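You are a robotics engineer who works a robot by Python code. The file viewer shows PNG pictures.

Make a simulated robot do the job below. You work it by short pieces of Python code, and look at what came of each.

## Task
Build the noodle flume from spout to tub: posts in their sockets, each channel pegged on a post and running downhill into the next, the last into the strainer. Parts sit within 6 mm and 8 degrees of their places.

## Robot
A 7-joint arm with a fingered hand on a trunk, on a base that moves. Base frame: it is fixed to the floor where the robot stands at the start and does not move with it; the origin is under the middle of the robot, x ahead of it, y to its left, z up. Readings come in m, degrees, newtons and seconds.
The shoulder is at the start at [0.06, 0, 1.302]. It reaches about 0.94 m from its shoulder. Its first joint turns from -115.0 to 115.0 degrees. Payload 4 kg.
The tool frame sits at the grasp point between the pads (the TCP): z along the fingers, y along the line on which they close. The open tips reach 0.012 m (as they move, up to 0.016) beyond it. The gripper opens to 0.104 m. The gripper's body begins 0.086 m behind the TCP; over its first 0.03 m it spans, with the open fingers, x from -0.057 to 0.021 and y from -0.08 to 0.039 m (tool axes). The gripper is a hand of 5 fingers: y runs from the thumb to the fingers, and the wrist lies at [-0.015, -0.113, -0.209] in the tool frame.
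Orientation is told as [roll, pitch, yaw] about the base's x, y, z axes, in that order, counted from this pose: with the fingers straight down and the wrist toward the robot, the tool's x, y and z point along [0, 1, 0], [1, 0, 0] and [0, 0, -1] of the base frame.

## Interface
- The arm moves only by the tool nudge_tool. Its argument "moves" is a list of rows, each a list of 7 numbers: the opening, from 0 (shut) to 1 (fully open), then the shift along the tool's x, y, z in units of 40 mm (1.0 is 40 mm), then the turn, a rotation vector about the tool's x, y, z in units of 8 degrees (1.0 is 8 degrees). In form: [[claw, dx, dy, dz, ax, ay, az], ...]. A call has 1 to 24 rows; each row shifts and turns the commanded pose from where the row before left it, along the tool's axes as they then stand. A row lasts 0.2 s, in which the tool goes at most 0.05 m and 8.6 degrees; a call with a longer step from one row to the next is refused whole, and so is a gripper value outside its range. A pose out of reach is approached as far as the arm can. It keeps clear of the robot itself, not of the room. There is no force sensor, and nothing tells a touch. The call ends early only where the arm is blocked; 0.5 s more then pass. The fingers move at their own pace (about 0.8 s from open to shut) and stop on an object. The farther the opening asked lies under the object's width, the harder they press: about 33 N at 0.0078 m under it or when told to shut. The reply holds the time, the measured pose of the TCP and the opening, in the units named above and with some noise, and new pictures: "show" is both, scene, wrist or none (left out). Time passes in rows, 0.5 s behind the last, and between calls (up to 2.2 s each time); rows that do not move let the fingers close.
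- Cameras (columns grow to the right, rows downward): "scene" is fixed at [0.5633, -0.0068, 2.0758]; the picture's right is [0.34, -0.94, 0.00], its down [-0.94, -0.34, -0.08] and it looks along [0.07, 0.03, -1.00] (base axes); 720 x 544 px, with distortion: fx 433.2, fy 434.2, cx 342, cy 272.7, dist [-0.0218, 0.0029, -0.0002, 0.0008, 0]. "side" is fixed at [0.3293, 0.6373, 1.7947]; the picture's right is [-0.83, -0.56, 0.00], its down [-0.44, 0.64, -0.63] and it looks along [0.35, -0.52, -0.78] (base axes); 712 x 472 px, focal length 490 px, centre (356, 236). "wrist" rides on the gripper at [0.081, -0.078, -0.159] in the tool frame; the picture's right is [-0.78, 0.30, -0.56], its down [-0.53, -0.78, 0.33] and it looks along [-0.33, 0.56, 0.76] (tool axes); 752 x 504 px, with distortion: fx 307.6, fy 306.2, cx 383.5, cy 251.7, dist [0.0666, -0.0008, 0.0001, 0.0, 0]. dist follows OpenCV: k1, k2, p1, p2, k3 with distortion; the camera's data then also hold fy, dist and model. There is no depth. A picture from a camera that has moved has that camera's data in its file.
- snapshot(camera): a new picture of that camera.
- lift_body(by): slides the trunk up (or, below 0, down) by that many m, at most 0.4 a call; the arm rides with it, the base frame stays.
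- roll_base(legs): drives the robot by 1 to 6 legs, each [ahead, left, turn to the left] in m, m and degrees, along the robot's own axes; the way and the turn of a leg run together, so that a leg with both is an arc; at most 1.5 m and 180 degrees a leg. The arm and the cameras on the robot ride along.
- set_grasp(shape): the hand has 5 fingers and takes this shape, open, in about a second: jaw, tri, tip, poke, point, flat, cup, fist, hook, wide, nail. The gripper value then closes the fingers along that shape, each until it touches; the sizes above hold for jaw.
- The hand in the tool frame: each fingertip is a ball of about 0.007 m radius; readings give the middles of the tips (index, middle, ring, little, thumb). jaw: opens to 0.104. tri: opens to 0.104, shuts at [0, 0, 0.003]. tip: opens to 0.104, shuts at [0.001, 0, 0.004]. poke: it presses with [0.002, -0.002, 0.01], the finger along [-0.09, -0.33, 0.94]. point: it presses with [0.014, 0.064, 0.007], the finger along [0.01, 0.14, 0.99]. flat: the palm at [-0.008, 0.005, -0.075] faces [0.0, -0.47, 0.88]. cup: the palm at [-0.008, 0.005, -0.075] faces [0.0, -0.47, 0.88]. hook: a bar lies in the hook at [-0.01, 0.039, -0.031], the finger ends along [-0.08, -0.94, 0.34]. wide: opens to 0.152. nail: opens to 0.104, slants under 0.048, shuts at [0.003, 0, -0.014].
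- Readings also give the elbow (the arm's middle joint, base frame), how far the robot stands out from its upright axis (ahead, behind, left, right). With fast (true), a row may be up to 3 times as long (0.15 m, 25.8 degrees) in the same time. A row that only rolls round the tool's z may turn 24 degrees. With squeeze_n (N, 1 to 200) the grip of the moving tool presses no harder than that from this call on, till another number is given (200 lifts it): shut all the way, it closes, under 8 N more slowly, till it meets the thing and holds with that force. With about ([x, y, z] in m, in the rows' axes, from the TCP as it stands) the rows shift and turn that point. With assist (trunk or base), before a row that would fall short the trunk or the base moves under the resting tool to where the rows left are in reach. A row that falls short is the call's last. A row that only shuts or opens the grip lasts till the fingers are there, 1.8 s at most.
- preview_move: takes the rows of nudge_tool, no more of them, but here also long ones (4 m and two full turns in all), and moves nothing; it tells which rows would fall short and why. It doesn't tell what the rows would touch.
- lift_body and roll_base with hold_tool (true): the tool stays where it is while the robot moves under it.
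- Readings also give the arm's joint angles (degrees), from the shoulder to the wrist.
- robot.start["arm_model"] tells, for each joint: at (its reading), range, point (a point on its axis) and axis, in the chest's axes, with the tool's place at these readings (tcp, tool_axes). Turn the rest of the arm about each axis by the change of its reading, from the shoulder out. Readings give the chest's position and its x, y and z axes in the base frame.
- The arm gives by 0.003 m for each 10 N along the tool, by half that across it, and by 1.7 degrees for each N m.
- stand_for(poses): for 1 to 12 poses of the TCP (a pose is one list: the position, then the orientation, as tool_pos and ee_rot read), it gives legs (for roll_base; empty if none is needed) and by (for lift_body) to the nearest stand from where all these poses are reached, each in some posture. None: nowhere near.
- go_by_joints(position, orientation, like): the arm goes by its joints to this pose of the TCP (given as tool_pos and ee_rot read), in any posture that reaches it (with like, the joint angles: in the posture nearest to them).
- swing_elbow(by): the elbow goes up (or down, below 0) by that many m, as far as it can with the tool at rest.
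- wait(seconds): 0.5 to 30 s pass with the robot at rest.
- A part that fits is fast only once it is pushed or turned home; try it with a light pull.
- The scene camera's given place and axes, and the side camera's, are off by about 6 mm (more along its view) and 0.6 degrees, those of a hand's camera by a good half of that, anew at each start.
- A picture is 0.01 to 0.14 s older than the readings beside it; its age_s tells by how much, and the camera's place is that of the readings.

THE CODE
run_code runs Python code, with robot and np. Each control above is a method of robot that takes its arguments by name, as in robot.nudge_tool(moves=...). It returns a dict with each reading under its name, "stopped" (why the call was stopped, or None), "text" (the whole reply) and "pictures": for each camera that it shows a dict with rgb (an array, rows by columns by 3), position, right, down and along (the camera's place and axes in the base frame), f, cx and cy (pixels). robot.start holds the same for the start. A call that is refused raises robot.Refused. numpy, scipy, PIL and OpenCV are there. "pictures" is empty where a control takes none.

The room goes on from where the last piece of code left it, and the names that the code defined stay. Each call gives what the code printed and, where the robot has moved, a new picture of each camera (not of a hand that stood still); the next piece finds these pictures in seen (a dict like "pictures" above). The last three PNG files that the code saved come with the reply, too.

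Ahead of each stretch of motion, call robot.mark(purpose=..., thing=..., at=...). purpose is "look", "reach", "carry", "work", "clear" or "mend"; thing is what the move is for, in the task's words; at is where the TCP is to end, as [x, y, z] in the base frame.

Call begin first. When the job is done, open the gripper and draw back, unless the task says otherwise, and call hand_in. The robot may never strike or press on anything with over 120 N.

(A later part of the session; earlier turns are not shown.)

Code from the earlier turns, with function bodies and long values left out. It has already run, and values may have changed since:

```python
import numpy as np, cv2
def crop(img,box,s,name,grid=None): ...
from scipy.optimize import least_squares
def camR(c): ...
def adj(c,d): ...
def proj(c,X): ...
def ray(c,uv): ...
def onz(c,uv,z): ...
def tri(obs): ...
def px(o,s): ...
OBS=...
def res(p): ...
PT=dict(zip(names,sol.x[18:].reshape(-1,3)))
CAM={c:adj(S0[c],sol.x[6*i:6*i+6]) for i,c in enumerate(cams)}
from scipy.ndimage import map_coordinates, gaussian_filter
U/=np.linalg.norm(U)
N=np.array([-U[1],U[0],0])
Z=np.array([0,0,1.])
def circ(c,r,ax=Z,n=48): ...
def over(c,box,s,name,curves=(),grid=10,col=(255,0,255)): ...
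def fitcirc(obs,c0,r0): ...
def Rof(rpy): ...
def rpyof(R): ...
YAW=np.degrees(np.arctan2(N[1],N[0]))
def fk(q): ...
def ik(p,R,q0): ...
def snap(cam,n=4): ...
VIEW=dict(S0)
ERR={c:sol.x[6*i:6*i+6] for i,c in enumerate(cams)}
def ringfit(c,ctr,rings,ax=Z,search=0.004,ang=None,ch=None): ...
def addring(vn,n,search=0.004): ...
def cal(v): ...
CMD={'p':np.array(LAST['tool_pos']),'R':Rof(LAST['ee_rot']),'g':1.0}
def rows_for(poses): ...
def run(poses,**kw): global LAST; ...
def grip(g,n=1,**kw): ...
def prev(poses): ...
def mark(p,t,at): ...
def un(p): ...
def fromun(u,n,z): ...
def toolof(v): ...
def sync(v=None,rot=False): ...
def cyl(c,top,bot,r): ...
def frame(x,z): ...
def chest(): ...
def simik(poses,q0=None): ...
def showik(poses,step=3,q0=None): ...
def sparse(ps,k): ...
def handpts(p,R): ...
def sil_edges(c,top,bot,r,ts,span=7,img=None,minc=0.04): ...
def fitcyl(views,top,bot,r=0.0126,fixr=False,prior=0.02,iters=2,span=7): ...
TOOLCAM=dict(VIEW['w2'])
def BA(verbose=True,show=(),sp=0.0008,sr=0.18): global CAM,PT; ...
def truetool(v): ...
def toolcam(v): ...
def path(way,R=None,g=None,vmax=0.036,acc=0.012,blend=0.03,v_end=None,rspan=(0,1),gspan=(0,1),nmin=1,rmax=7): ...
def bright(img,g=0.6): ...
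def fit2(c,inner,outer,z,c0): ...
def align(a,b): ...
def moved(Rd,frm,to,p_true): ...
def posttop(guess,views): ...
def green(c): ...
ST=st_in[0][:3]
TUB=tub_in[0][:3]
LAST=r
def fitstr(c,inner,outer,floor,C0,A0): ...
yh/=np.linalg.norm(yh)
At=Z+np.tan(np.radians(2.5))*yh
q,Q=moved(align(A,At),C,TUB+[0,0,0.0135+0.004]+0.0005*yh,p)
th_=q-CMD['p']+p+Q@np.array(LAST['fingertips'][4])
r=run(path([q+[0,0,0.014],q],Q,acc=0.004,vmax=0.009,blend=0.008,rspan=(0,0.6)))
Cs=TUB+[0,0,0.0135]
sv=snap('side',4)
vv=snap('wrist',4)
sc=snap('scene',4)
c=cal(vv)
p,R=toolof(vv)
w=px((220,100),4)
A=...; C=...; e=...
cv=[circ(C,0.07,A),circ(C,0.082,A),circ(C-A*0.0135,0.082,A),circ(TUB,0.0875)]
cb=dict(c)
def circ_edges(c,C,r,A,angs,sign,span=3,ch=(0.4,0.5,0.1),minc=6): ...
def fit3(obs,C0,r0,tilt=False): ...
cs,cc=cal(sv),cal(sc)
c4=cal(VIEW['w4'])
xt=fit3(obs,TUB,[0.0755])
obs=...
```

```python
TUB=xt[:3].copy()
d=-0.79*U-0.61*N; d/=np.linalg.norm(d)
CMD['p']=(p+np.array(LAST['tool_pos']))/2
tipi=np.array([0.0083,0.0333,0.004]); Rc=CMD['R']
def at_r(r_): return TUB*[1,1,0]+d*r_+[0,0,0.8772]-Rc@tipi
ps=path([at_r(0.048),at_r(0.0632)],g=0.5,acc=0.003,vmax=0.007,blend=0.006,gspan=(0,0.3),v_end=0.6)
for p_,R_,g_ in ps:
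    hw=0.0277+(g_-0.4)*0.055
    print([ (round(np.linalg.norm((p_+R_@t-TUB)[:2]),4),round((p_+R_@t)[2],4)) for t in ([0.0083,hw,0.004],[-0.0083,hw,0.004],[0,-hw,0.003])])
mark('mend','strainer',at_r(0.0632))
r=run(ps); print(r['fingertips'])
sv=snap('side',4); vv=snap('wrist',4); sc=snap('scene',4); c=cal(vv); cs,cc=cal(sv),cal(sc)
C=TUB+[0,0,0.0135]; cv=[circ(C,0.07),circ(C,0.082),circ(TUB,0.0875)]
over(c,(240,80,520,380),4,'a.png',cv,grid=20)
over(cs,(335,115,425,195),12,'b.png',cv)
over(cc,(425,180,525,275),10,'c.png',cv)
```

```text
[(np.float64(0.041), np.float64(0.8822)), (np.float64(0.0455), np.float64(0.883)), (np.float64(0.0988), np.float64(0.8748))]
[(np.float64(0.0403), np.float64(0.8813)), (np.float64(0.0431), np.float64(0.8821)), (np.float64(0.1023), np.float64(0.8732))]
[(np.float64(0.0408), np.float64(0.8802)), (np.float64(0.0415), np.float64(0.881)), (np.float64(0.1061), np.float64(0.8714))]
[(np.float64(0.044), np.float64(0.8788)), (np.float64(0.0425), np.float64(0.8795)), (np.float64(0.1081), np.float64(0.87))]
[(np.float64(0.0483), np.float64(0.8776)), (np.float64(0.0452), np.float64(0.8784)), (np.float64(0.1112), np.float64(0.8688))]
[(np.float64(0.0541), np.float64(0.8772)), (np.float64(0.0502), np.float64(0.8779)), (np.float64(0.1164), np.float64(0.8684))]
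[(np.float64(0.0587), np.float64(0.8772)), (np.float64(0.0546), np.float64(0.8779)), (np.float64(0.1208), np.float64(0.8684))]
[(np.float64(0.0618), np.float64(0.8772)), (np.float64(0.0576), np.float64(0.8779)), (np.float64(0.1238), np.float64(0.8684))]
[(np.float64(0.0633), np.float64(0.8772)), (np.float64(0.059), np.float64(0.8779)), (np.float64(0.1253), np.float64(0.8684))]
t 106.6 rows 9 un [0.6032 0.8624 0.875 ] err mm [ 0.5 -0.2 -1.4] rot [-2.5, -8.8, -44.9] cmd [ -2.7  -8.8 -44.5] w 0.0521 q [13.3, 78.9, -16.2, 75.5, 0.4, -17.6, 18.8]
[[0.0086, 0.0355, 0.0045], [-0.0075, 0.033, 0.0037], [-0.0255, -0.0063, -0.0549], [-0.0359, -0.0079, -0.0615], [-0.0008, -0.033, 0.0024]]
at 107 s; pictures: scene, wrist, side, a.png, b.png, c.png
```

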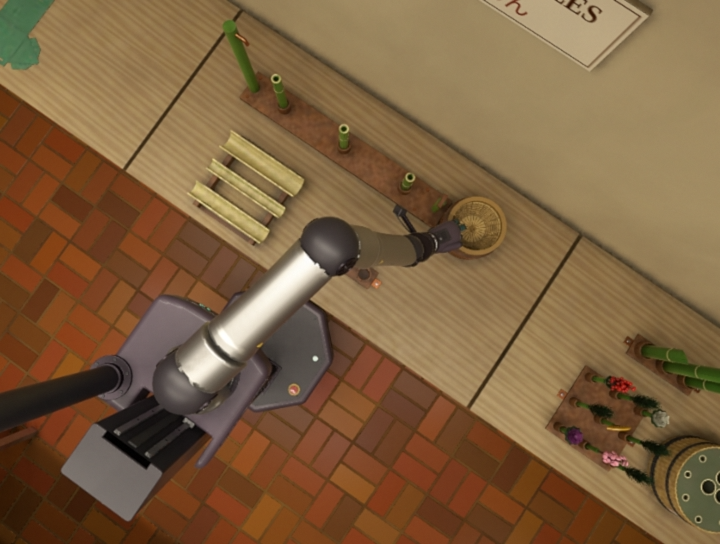

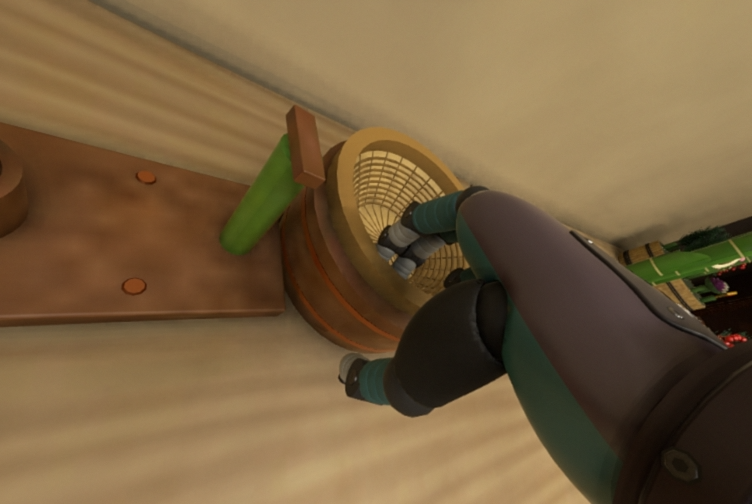

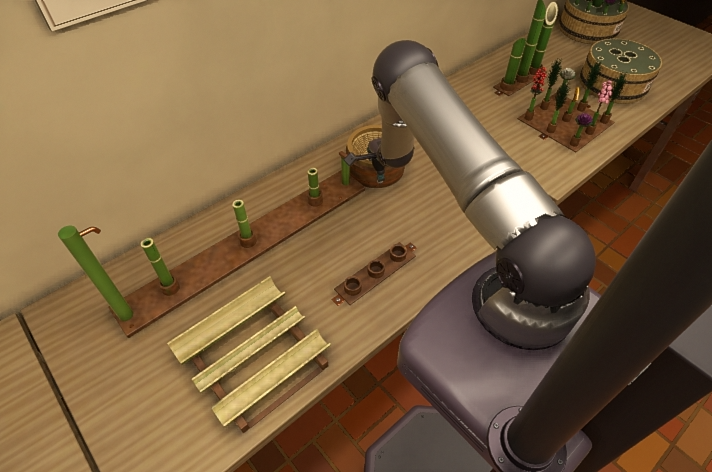

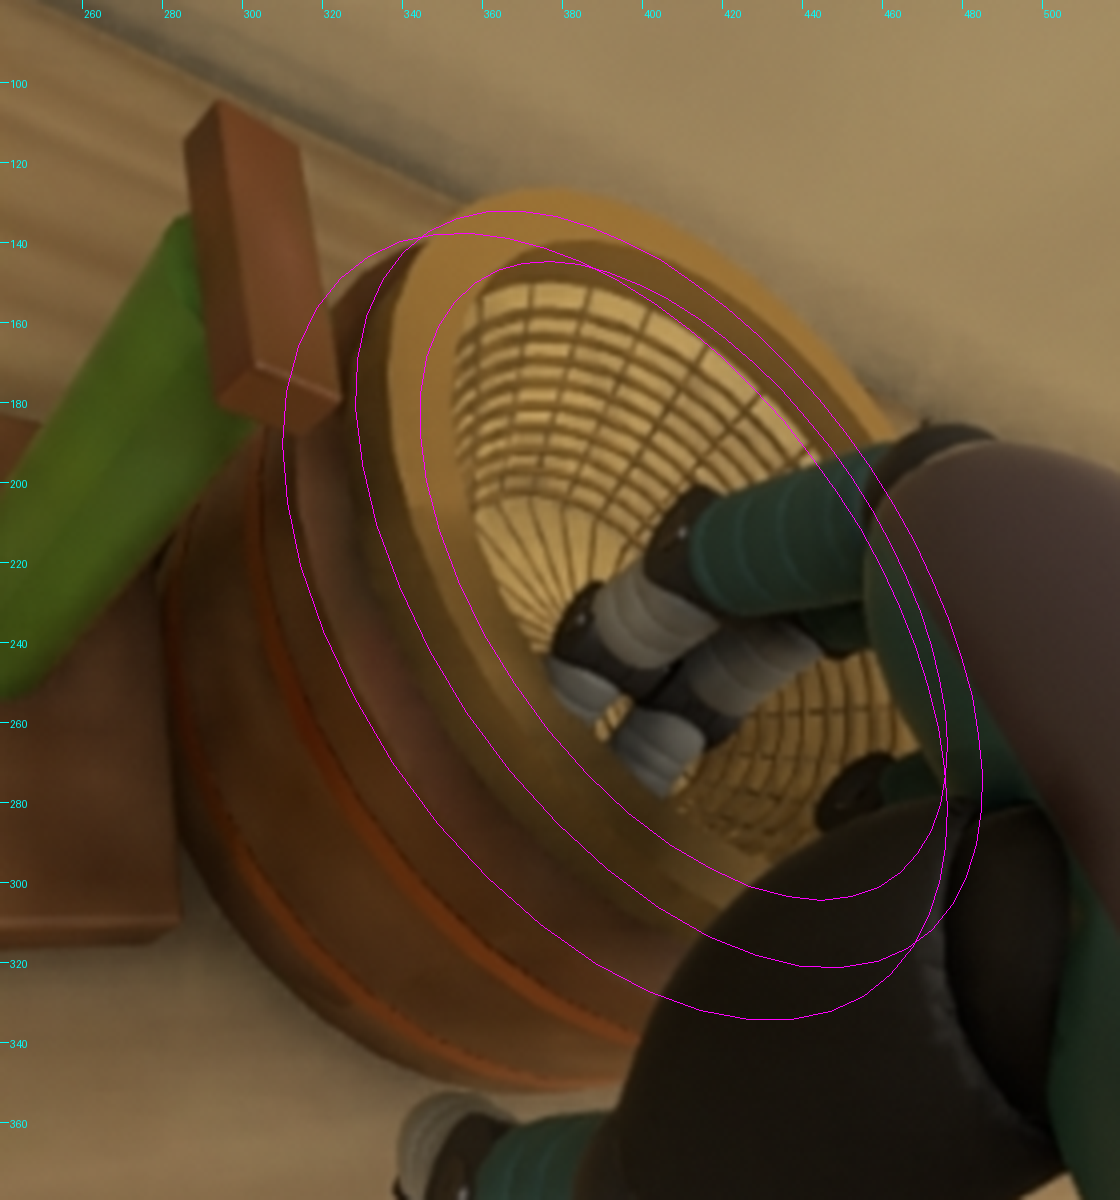

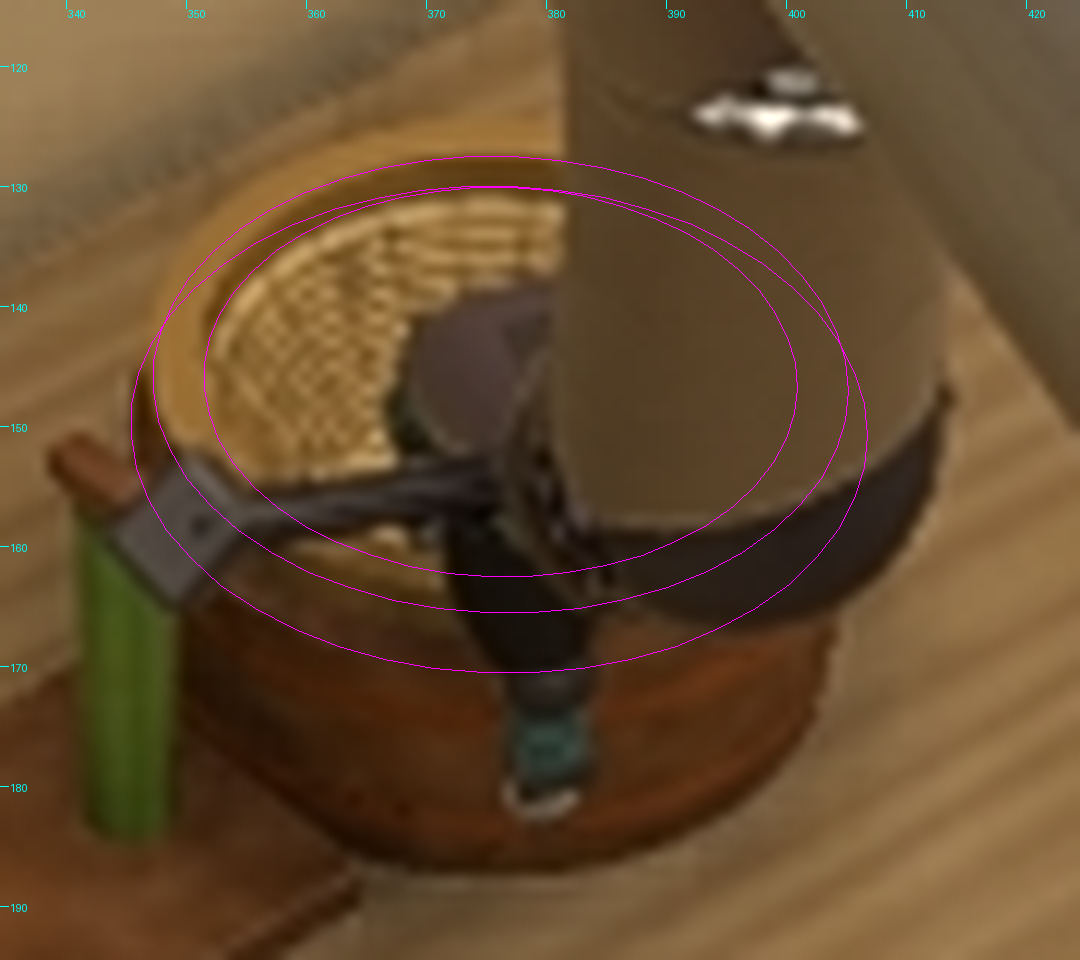

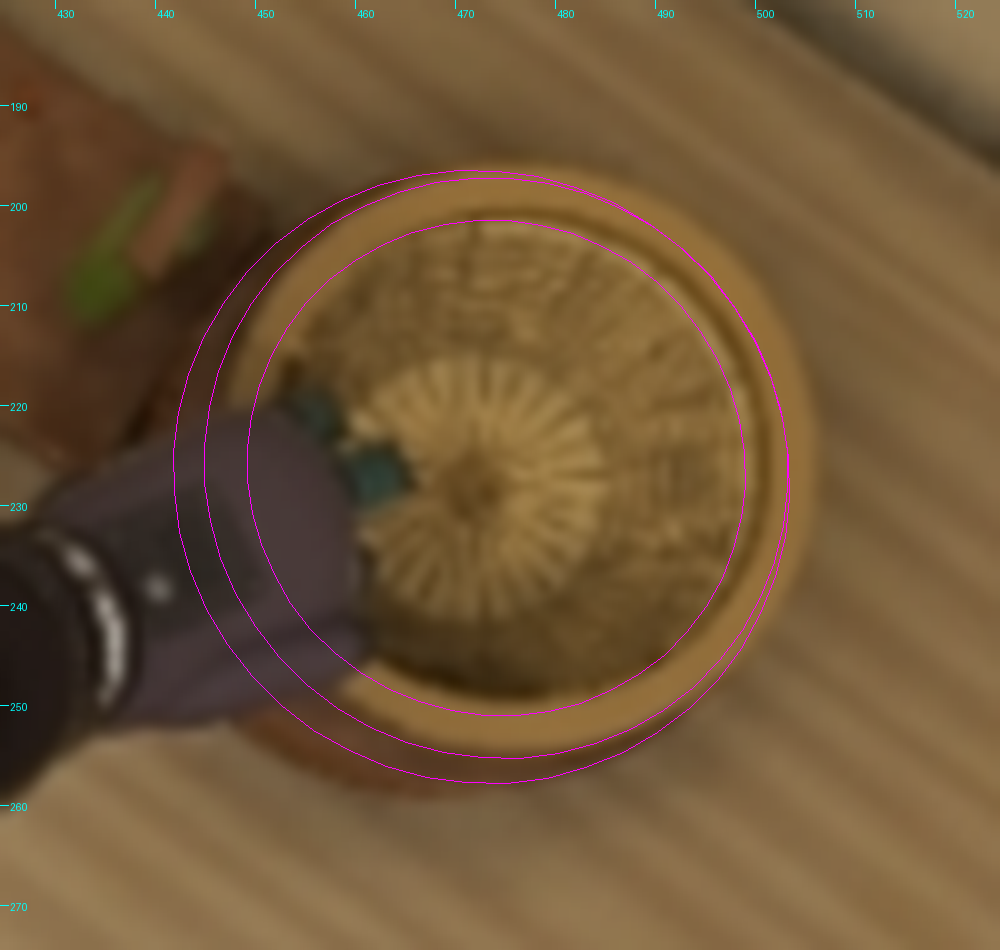

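```python
VIEW['w8']=vv
cb=bright(vv['rgb'])
crop(cb,(110,160,310,330),6,'a.png',10)
crop(cb,(300,115,490,330),6,'b.png',10)
crop(sc['rgb'],(440,190,512,262),16,'c.png',10)
```

```text
at 107 s; pictures: a.png, b.png, c.png
```

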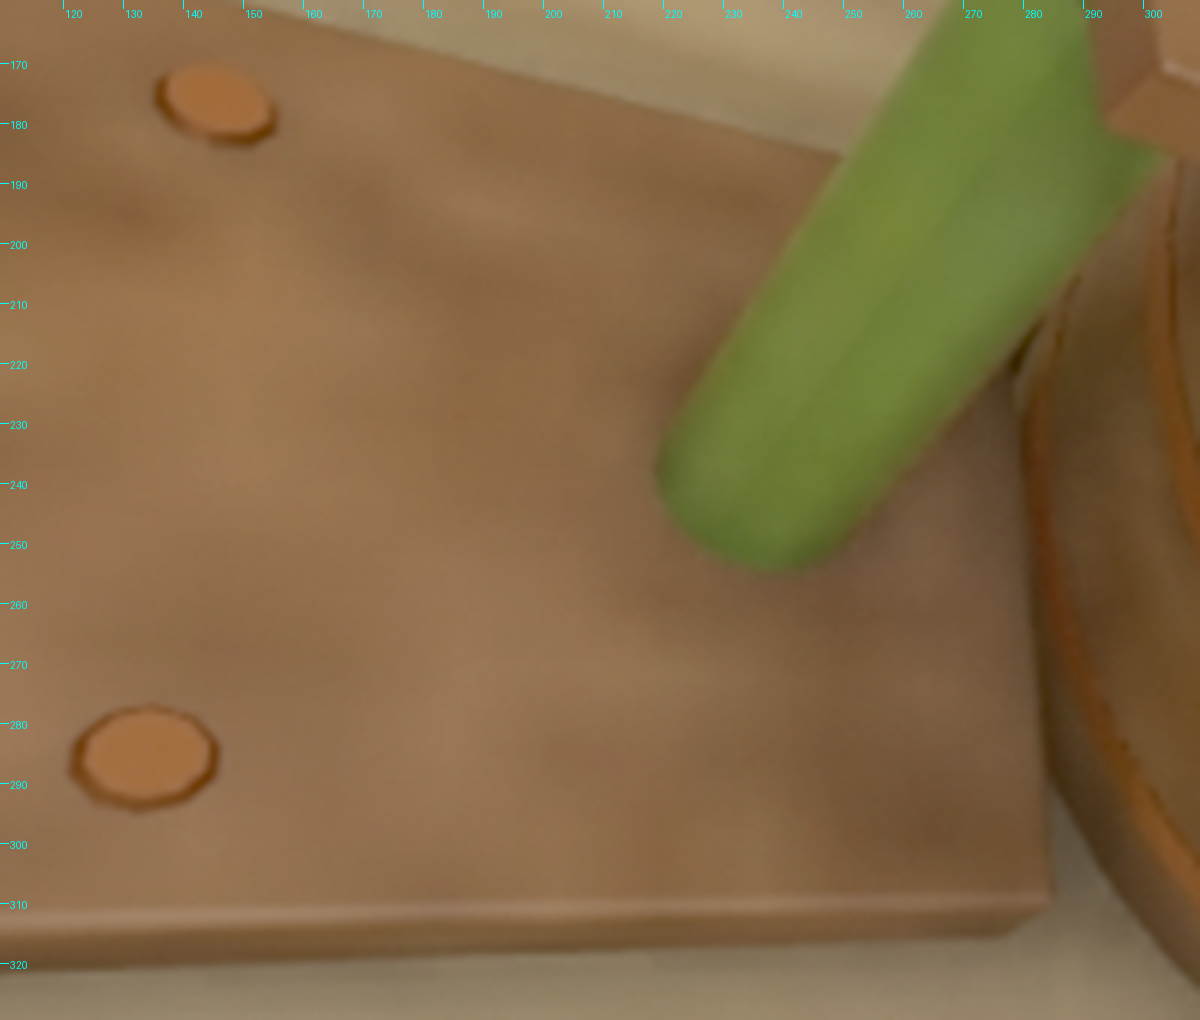

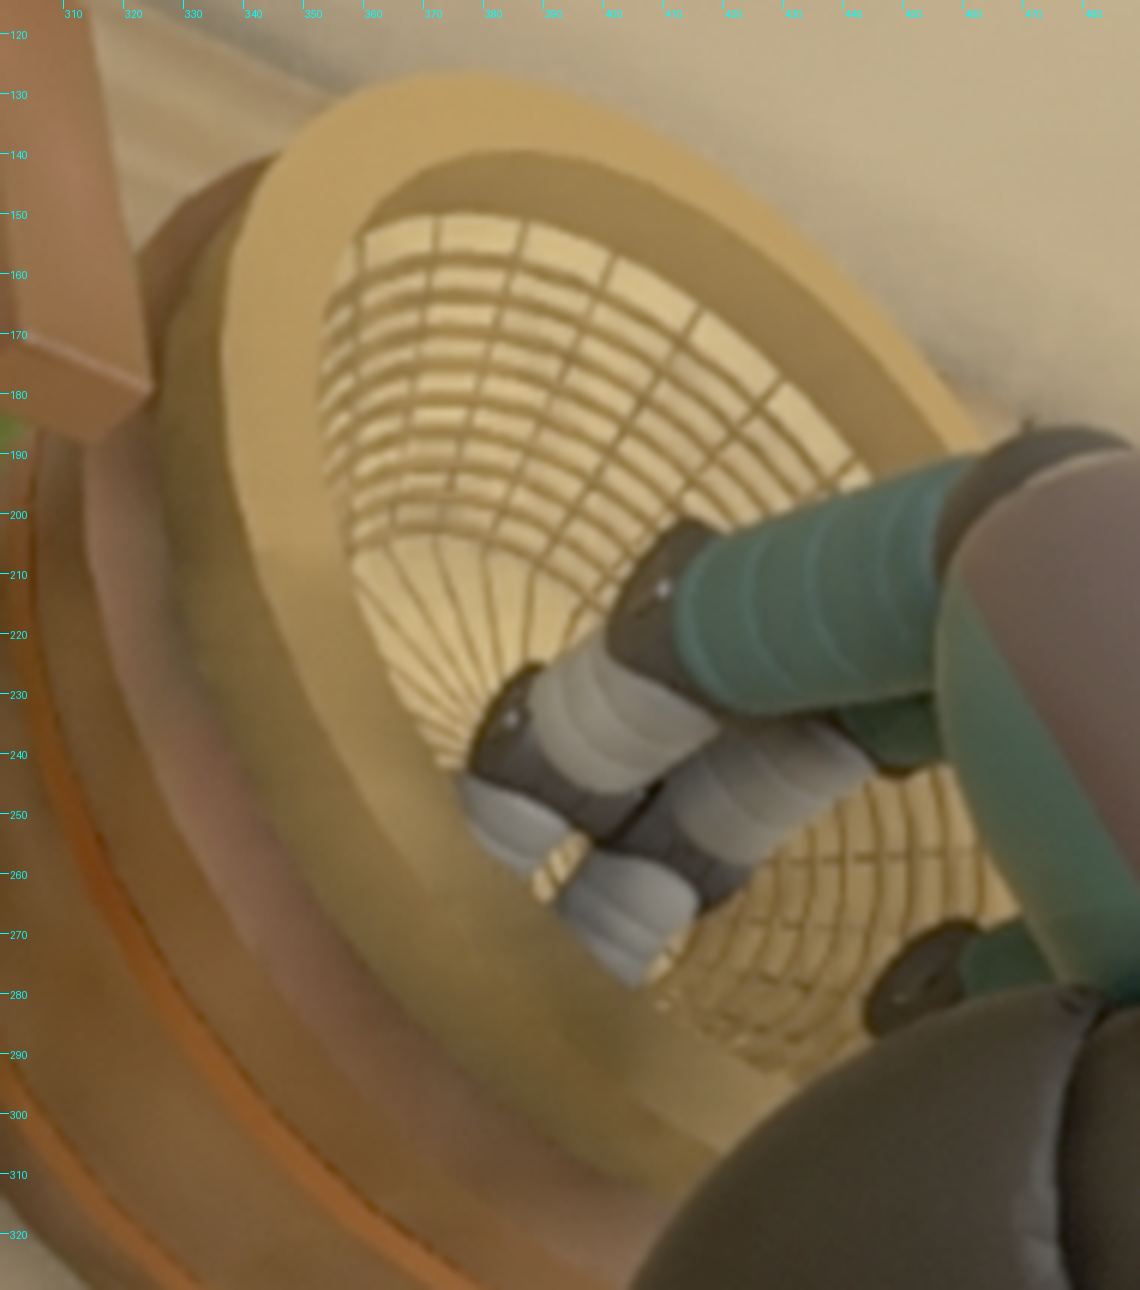

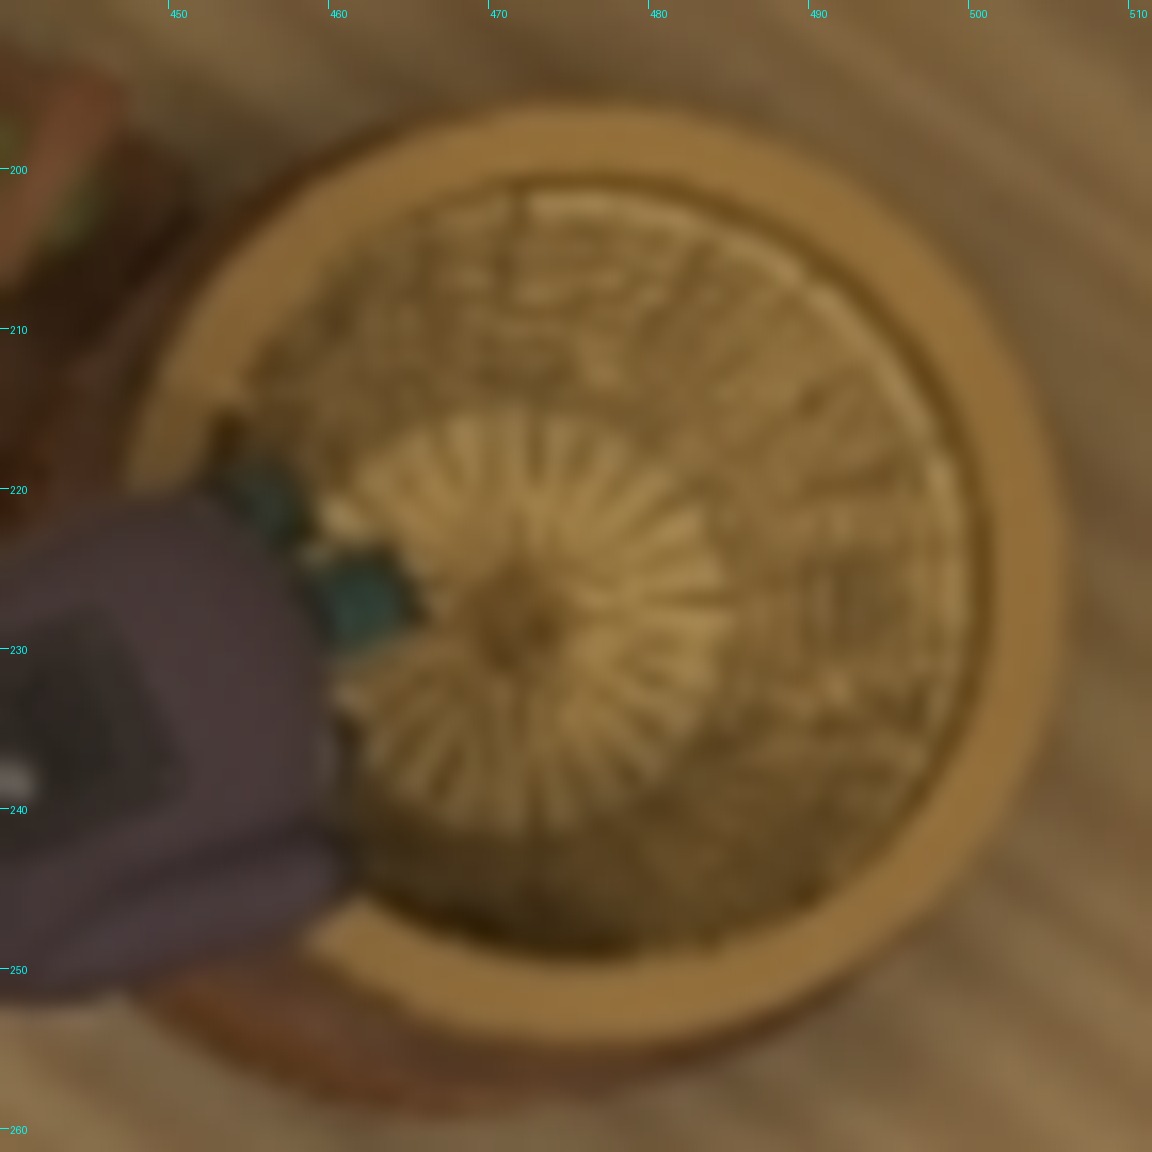

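```python
a=px((110,160),6); w=px((300,115),6); k=px((440,190),16)
OBS['n3']['w8']=a(216,104); OBS['n2']['w8']=a(145,757); OBS['railc']['w8']=a(1047,897)
BA(show=['n2','n3','s3'])
c,cs,cc=cal(vv),cal(sv),cal(sc)
wi=[w(*q) for q in [(515,149),(640,178),(770,260),(880,370),(945,452),(400,185),(317,380),(352,570),(400,690),(550,905),(700,1030)]]
wo=[w(*q) for q in [(460,72),(620,110),(780,210),(900,325),(300,132),(221,360),(250,550),(340,760),(690,1130)]]
wt=[w(*q) for q in [(270,155),(190,195),(85,480),(95,600),(180,810),(300,980)]]
ki=[k(*q) for q in [(570,171),(994,570),(580,965),(860,280),(870,860),(400,912)]]
ko=[k(*q) for q in [(580,103),(1068,570),(580,1043),(920,235),(250,240),(130,460),(340,960),(920,905)]]
C1=TUB+0.004*U+0.004*N+[0,0,0.019]
si=circ_edges(cs,C1,0.07,Z,np.arange(50,125,5),1,2)
def fit4(obs,C0,fl=None):
    def f(x):
        C=x[:3]; A=np.array([x[3],x[4],1.]); A/=np.linalg.norm(A); out=[]
        for c_,pts,k_ in obs:
            for uv in pts:
                d=ray(c_,uv); q=c_['position']+d*((C-c_['position'])@A)/(d@A); e=q-C; e/=np.linalg.norm(e); r_=x[5+k_]; on=C+e*r_
                t=proj(c_,on+np.cross(A,e)*0.001)-proj(c_,on); t/=np.linalg.norm(t); dd=np.array(uv)-proj(c_,on)
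                out.append((dd[0]*t[1]-dd[1]*t[0])/(0.5 if c_['name']=='wrist' else 0.25))
        for c_,uv in (fl or []): out+=list((proj(c_,C-A*0.0505)-uv)/0.3)
        return np.r_[out,(x[5]-0.07)/0.001]
    s=least_squares(f,np.r_[C0,0,0,0.07,0.082],x_scale=0.001); x=s.x; A=np.array([x[3],x[4],1.])
    sd=np.sqrt(np.diag(np.linalg.inv(s.jac.T@s.jac)))
    print('centre',un(x[:3]),'off mm',((un(x[:3])-un(TUB))*1000).round(1),'tilt u,n',np.degrees([A@U,A@N]).round(1),'r',x[5:],'rms',np.std(s.fun).round(2),'sd',(sd*1000).round(1)); return x[:3],A/np.linalg.norm(A),x[5:]
C,A,rr_=fit4([(c,wi,0),(c,wo,1),(cc,ki,0),(cc,ko,1),(cs,si,0)],C1,[(cc,k(517,620))])
_=fit4([(c,wi,0),(c,wo,1),(cc,ki,0),(cc,ko,1)],C1)
print('tub radius in wrist view',[round(np.linalg.norm((onz(c,uv,TUB[2])-TUB)[:2]),4) for uv in wt])
p,R=truetool(vv); ix=p+R@np.array(LAST['fingertips'][0]); dd=ix-C; print('index depth',-dd@A,'radial',np.linalg.norm(dd-A*(dd@A)))
cb=dict(c); cb['rgb']=bright(c['rgb'])
over(cb,(300,115,490,330),6,'a.png',[circ(C,rr_[0],A),circ(C,rr_[1],A),circ(C-A*0.0135,rr_[1],A),circ(C-A*0.0135,rr_[0],A),circ(TUB,0.087)])
```

```text
cost 29.6 307
wrist err [ 0.0018  0.0004  0.0096 -0.0008  0.0051  0.0014]
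w3 [ 0.3  0.2  0.7  1.  -0.7  1.6]
w4 [ 0.3  0.9 -0.5 -3.5 -0.6 -1.2]
w5 [ 0.1 -0.3  0.1 -2.9  1.4  0.6]
w6 [ 0.1 -0.1  0.2  1.6  1.2  0.9]
w8 [-0.9 -0.3  0.  -0.1 -2.4  1.9]
n2 [0.4971 0.8979 0.8139] {'scene': (0.1, 0.1), 'side': (-0.2, 0.4), 'wrist': (-0.3, -0.0), 'w1': (-0.2, 0.2), 'w2': (-0.1, 0.3), 'w4': (0.1, -0.0), 'w8': (0.0, -0.2)}
n3 [0.4971 0.9684 0.8138] {'scene': (-0.1, -0.1), 'side': (0.2, 0.2), 'wrist': (0.1, -0.3), 'w1': (0.3, 0.6), 'w2': (0.2, 0.3), 'w4': (-0.2, -0.4), 'w8': (0.1, 0.1)}
s3 [0.4374 0.9322 0.8428] {'scene': (0.1, 0.2), 'side': (0.1, -0.2), 'wrist': (-0.0, -0.1), 'w1': (-0.2, 0.0), 'w2': (-0.1, -0.2), 'w3': (-0.4, -0.1)}
centre [0.6659 0.9389 0.886 ] off mm [ 3.7  4.4 16.8] tilt u,n [-1.4 -2. ] r [0.0693 0.0819] rms 0.63 sd [0.2 0.3 0.3 4.1 2.8 0.2 0.2]
centre [0.666  0.939  0.8859] off mm [ 3.7  4.5 16.7] tilt u,n [-1.3 -2.1] r [0.0693 0.0818] rms 0.72 sd [0.3 0.3 0.3 4.4 3.  0.2 0.2]
tub radius in wrist view [np.float64(0.0868), np.float64(0.0867), np.float64(0.0866), np.float64(0.0874), np.float64(0.0864), np.float64(0.0848)]
index depth 0.00776145439914375 radial 0.06667269488014117
at 107 s; pictures: a.png
```

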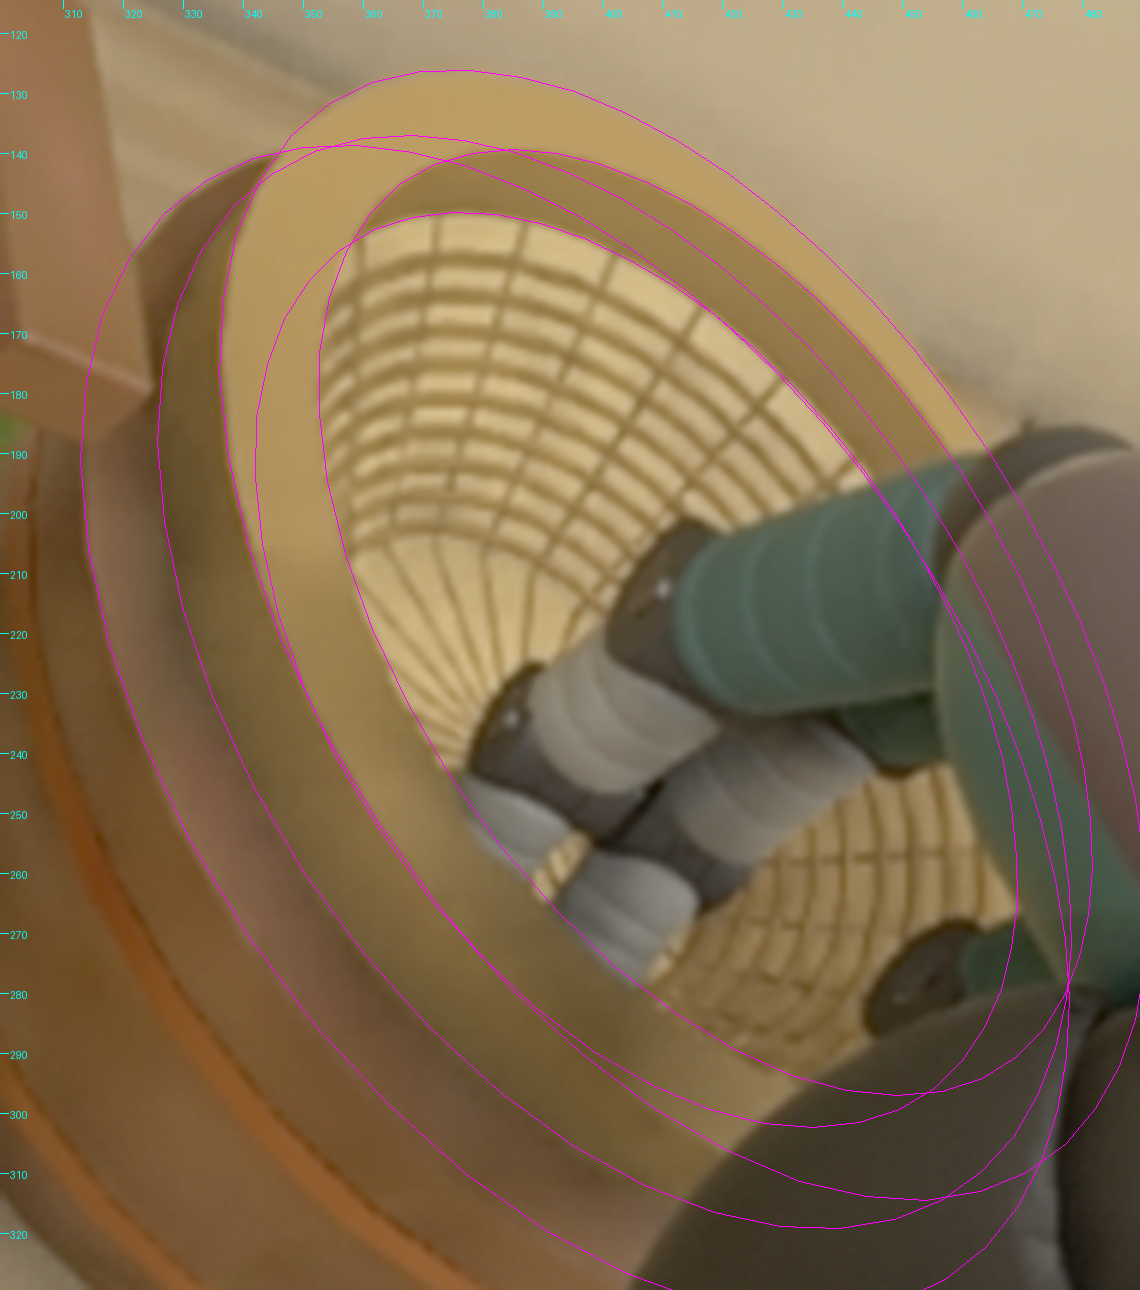

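```python
CMD['p']=p.copy()
RK2=Rof([0,0,YAW-36]); yh=RK2[:,1]
g=C-0.0757*yh; g[2]=0.8818
mark('mend','strainer',g)
ps=path([CMD['p']+0.008*CMD['R'][:,1]*[1,1,0]+0.004*U+[0,0,0.003],g],RK2,0.4,acc=0.004,blend=0.005,gspan=(0.4,1))
for p_,R_,g_ in ps:
    hw=0.0277+(g_-0.4)*0.055
    print([ (float(round(np.linalg.norm((p_+R_@t-TUB)[:2]),4)),float(round((p_+R_@t)[2],4))) for t in ([0.0083,hw,0.004],[-0.0083,hw,0.004],[0,-hw,0.003])])
run(ps)
v1=snap('wrist',1); p1,R1=toolof(v1); print(un(p1),un(g))
```

```text
[(0.06, 0.8759), (0.0559, 0.8765), (0.1223, 0.8681)]
[(0.0543, 0.8763), (0.0509, 0.8768), (0.1175, 0.8708)]
[(0.0482, 0.8769), (0.0464, 0.8772), (0.1079, 0.8749)]
[(0.0447, 0.8775), (0.0442, 0.8776), (0.1011, 0.8775)]
[(0.043, 0.8778), (0.0431, 0.8778), (0.0977, 0.8788)]
t 108.4 rows 5 un [0.6211 0.8748 0.8829] err mm [-0.3 -2.8  1.1] rot [0.1, 0.1, -50.7] cmd [  0.    0.  -50.9] w 0.0416 q [19.4, 78.7, -10.6, 65.2, -1.6, 0.6, 19.4]
[0.6213 0.8756 0.8816] [0.6214 0.8776 0.8818]
at 108 s; pictures: scene, wrist, side
```

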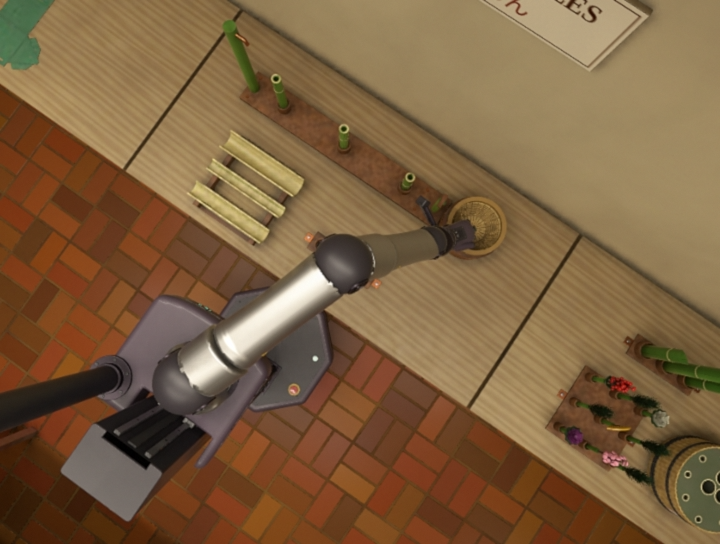

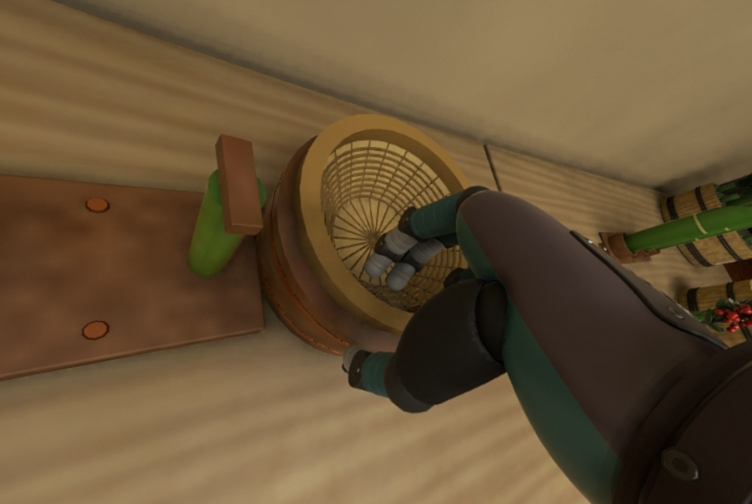

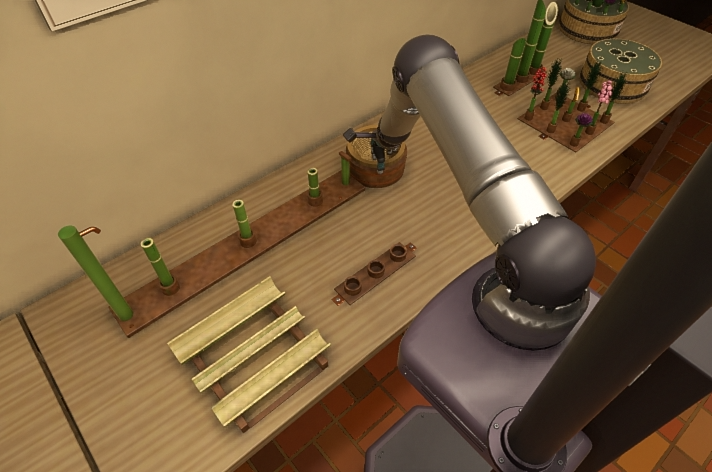

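```python
r=grip(0.0,squeeze_n=10)
f=np.array(r['fingertips']); print('pinch mid y',((f[0,1]+f[1,1])/2+f[4,1])/2)
tcp=(p1+np.array(r['tool_pos']))/2
want=TUB-(0.0757-0.002)*yh; sh=(want-tcp)*[1,1,0]; print('shift',sh@U,sh@N)
b=CMD['p'].copy()
r=run([(b+[0,0,0.003],RK2,0),(b+[0,0,0.006]+0.3*sh,RK2,0),(b+[0,0,0.006]+0.8*sh,RK2,0),(b+[0,0,0.004]+sh,RK2,0),(b+[0,0,0.0015]+sh,RK2,0),(b+[0,0,0.0003]+sh,RK2,0)]); print(r['fingertips'])
def strfit(C0,A0=Z,wr=None):
    sv,sc=snap('side',4),snap('scene',4); cs,cc=cal(sv),cal(sc)
    obs=[(cs,circ_edges(cs,C0,0.0695,A0,np.arange(60,130,5),1,2),0),(cc,circ_edges(cc,C0,0.0695,A0,np.arange(-60,120,8),1,2),0),(cc,circ_edges(cc,C0,0.082,A0,np.arange(-70,170,8),-1,2),1)]
    if wr is not None: obs+=[(wr,circ_edges(wr,C0,0.0695,A0,np.arange(55,125,5),1,7),0),(wr,circ_edges(wr,C0,0.082,A0,np.arange(125,200,5),-1,7),1)]
    print([len(o[1]) for o in obs]); return fit4(obs,C0),cs,cc
vv=snap('wrist',3); c=cal(vv)
(C,A,rr_),cs,cc=strfit(TUB+[0,0,0.0135],wr=c)
cv=[circ(TUB+[0,0,0.0135],0.0693),circ(TUB+[0,0,0.0135],0.082),circ(TUB,0.087)]
over(c,(230,80,520,380),4,'a.png',cv,grid=20); over(cc,(425,180,525,275),10,'c.png',cv)
```

```text
t 110.7 rows 1 un [0.6218 0.8768 0.8826] err mm [ 0.3 -0.8  0.8] rot [0.2, 0.0, -50.8] cmd [  0.    0.  -50.9] w 0.0065 q [19.3, 78.7, -10.7, 65.1, -1.5, 0.6, 19.4]
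[[0.009, 0.0098, 0.0052], [-0.0087, 0.0095, 0.0033], [-0.025, -0.0065, -0.0592], [-0.0357, -0.0078, -0.0641], [-0.0002, -0.0102, 0.0022]]
pinch mid y -0.00027500000000000094
shift -0.002592485766286411 -0.0014354363569860056
t 112.3 rows 6 un [0.6162 0.8745 0.8828] err mm [-2.6 -1.7  0.7] rot [0.2, 0.1, -50.7] cmd [  0.    0.  -50.9] w 0.0059 q [18.8, 78.4, -10.9, 66.0, -1.3, 0.2, 19.6]
[[0.0092, 0.0086, 0.0037], [-0.009, 0.0098, 0.0033], [-0.0256, -0.0051, -0.0653], [-0.0377, -0.0052, -0.0708], [-0.0002, -0.0102, 0.0022]]
[10, 23, 30, 14, 15]
centre [0.6642 0.9363 0.8805] off mm [ 1.9  1.9 11.3] tilt u,n [-0.3 -1. ] r [0.0693 0.0812] rms 1.44 sd [0.2 0.2 0.6 7.7 3.2 0.1 0.1]
at 112 s; pictures: scene, wrist, side, a.png, c.png
```

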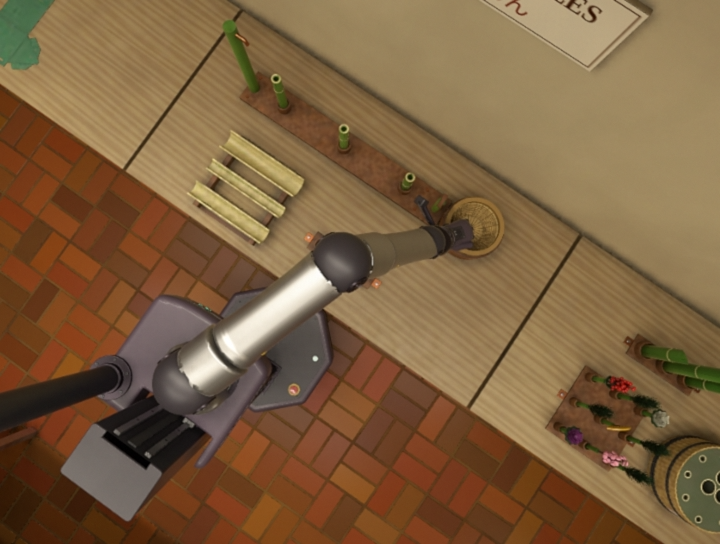

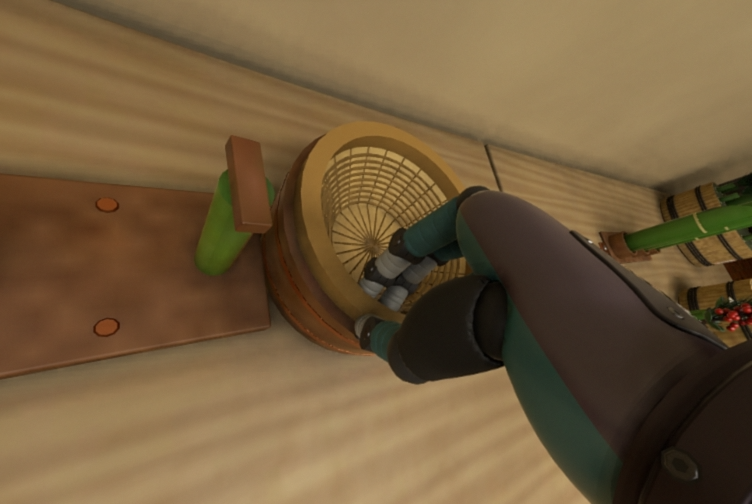

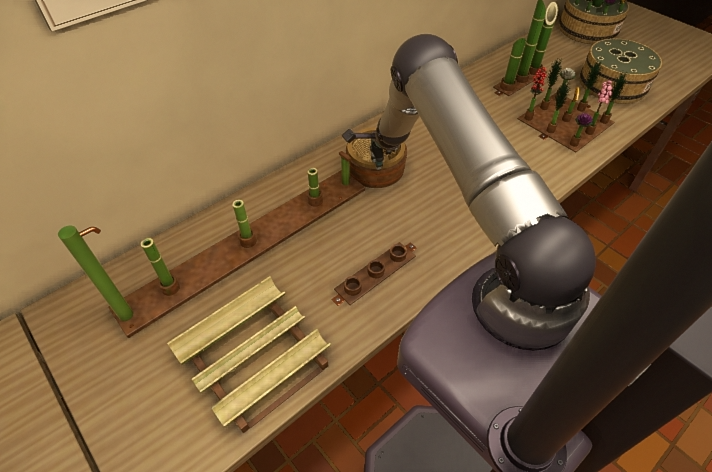

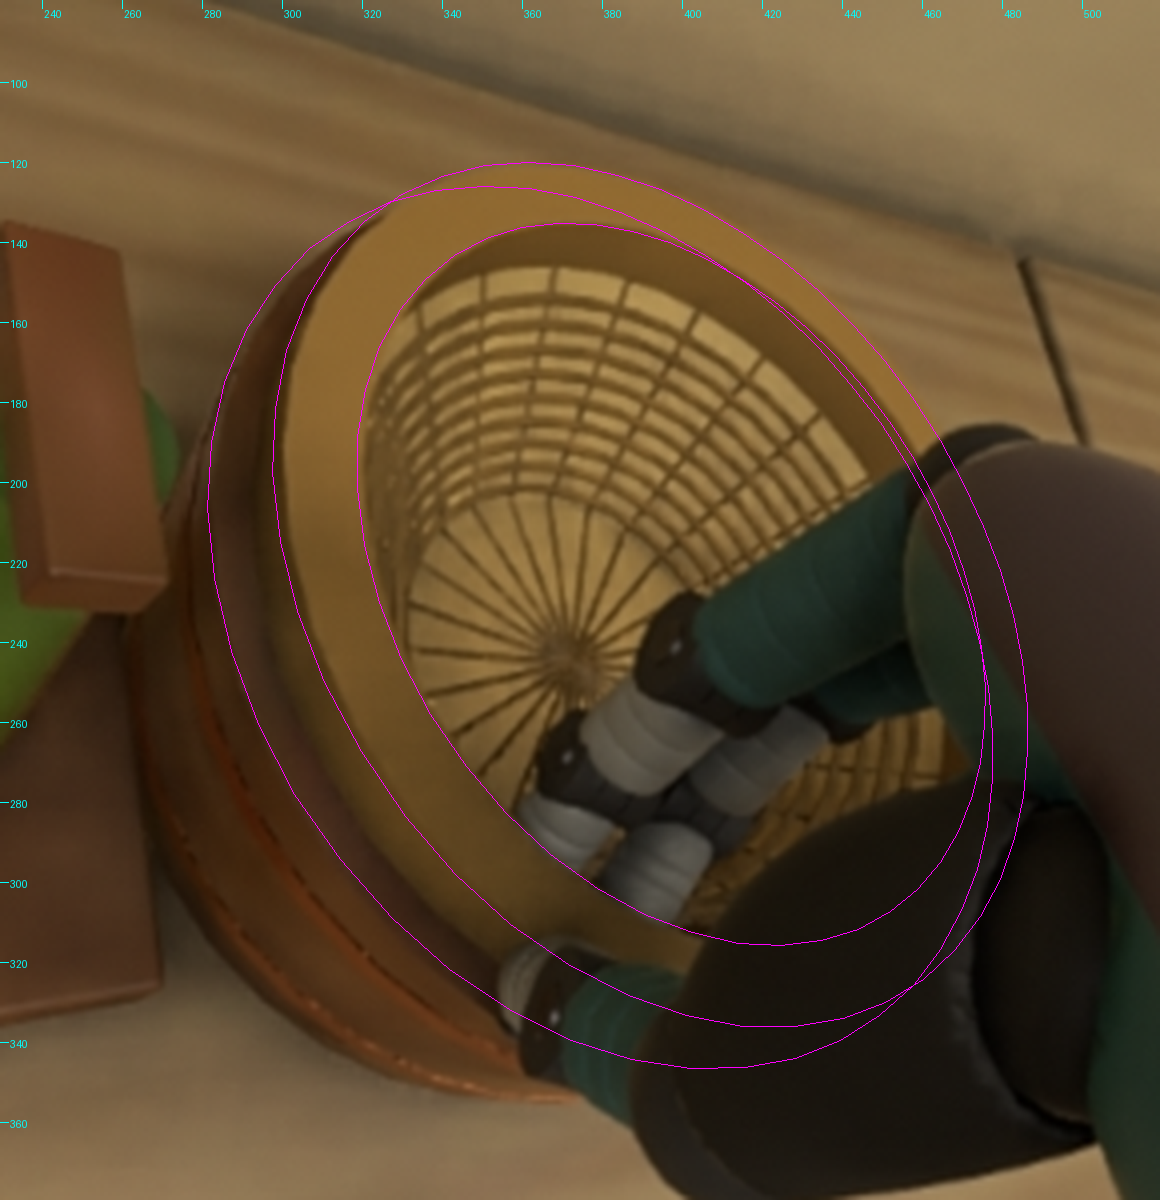

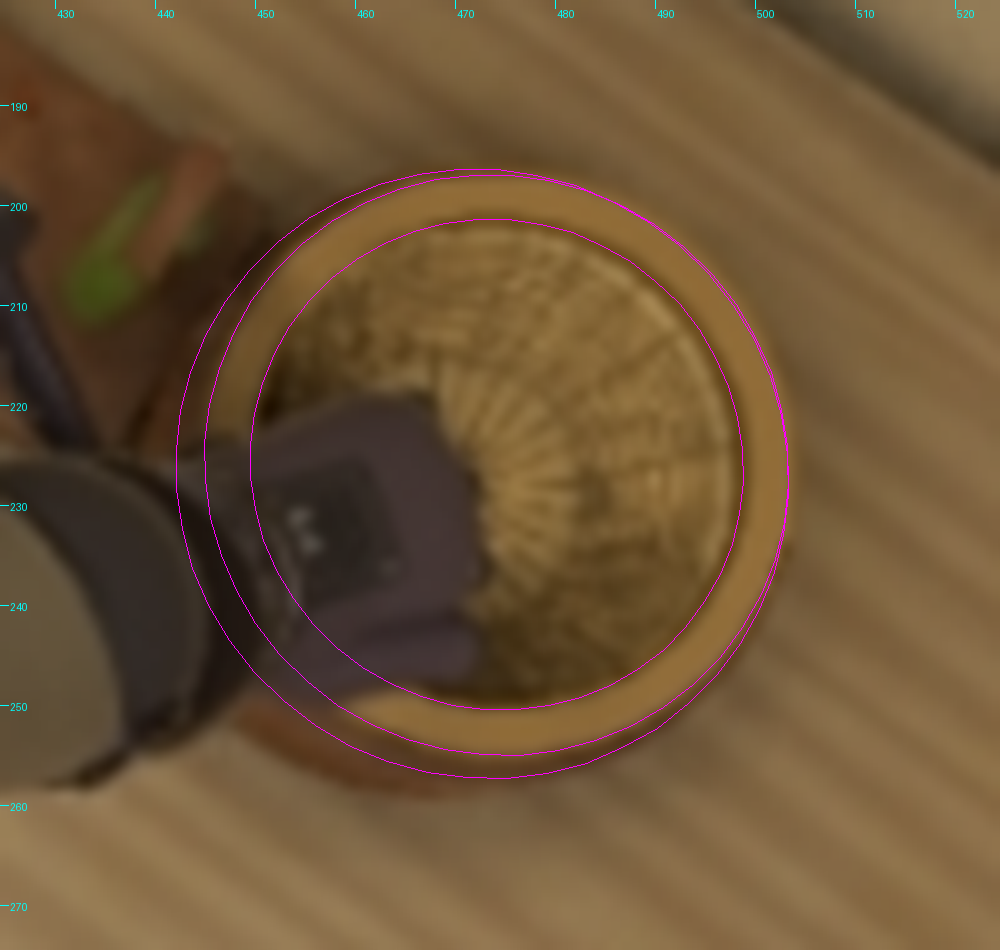

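```python
for n in ['W1','W2','W3','W4','N1','N2','N3','N4','M1','M2','M3','M4','rest','spoutTip','spoutTop']: print(n,un(PT[n]))
RL=Rof([0,-30,YAW]); print(RL[:,2]@N,RL[:,1]@Z)
look=fromun(0.10,0.567,0.922)
save=dict(CMD); CMD['g']=0.4; a=un(CMD['p'])
ps=path([fromun(a[0],a[1]-0.005,0.965),fromun(0.36,0.70,0.98),look],RL,0.8,blend=[0.035,0.1],rspan=(0.1,0.95),gspan=(0.2,0.6))
CMD.update(save); print(len(ps)); prev([(CMD['p'],CMD['R'],0.4)]+ps); q=showik(ps,4)
tc=adj(TOOLCAM,ERR['wrist']); cp=look+RL@tc['position']; print('camera',un(cp))
for u_ in (0.015,0.10):
    for n_ in (0.577,0.663,0.748): print(u_,n_,proj(tc,RL.T@(fromun(u_,n_,0.812)-look)).round())
```

```text
W1 [-0.0718  0.7753  0.8586]
W2 [-0.0716  0.7179  0.8579]
W3 [0.1874 0.7762 0.8589]
W4 [0.1883 0.7186 0.8583]
N1 [-0.0711  0.6783  0.8464]
N2 [-0.0711  0.6446  0.846 ]
N3 [0.1881 0.6793 0.8462]
N4 [0.1883 0.6457 0.8453]
M1 [-0.0708  0.5979  0.8499]
M2 [-0.0706  0.5534  0.8521]
M3 [0.1882 0.5999 0.8507]
M4 [0.1883 0.5546 0.8528]
rest [0.546  0.9311 0.9177]
spoutTip [-0.0643  0.9301  1.0774]
spoutTop [-0.109   0.93    1.1113]
0.5 0.5
21
every row is in reach
fingertips at the last pose, as now bent (base frame): [[0.691, 0.361, 0.924], [0.687, 0.343, 0.925], [0.636, 0.339, 0.977], [0.631, 0.329, 0.982], [0.672, 0.357, 0.916]]
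0 [ 19.  77. -11.  67.  -1.   1.  20.] 0.0 elbow [0.44 0.6  1.38] wrist [0.56 0.77 1.1 ]
4 [ 14.  61. -11.  91.  -2. -12.  18.] 0.0 elbow [0.4  0.57 1.47] wrist [0.51 0.71 1.17]
8 [  2.  56. -11. 117.   4. -39.  15.] 0.0 elbow [0.34 0.57 1.5 ] wrist [0.4  0.6  1.16]
12 [-13.  61.  -5. 132.  18. -66.  12.] 0.0 elbow [0.26 0.58 1.47] wrist [0.3  0.5  1.13]
16 [-31.  74.   9. 130.  37. -88.   9.] 0.0 elbow [0.16 0.57 1.4 ] wrist [0.2  0.42 1.08]
20 [-43.  81.  19. 121.  49. -95.   3.] 0.0 elbow [0.09 0.53 1.35] wrist [0.12 0.36 1.05]
camera [0.0242 0.4276 1.0181]
0.015 0.577 [163. 343.]
0.015 0.663 [222. 268.]
0.015 0.748 [255. 227.]
0.1 0.577 [282. 391.]
0.1 0.663 [305. 312.]
0.1 0.748 [319. 266.]
at 112 s; pictures: scene, wrist, side
```

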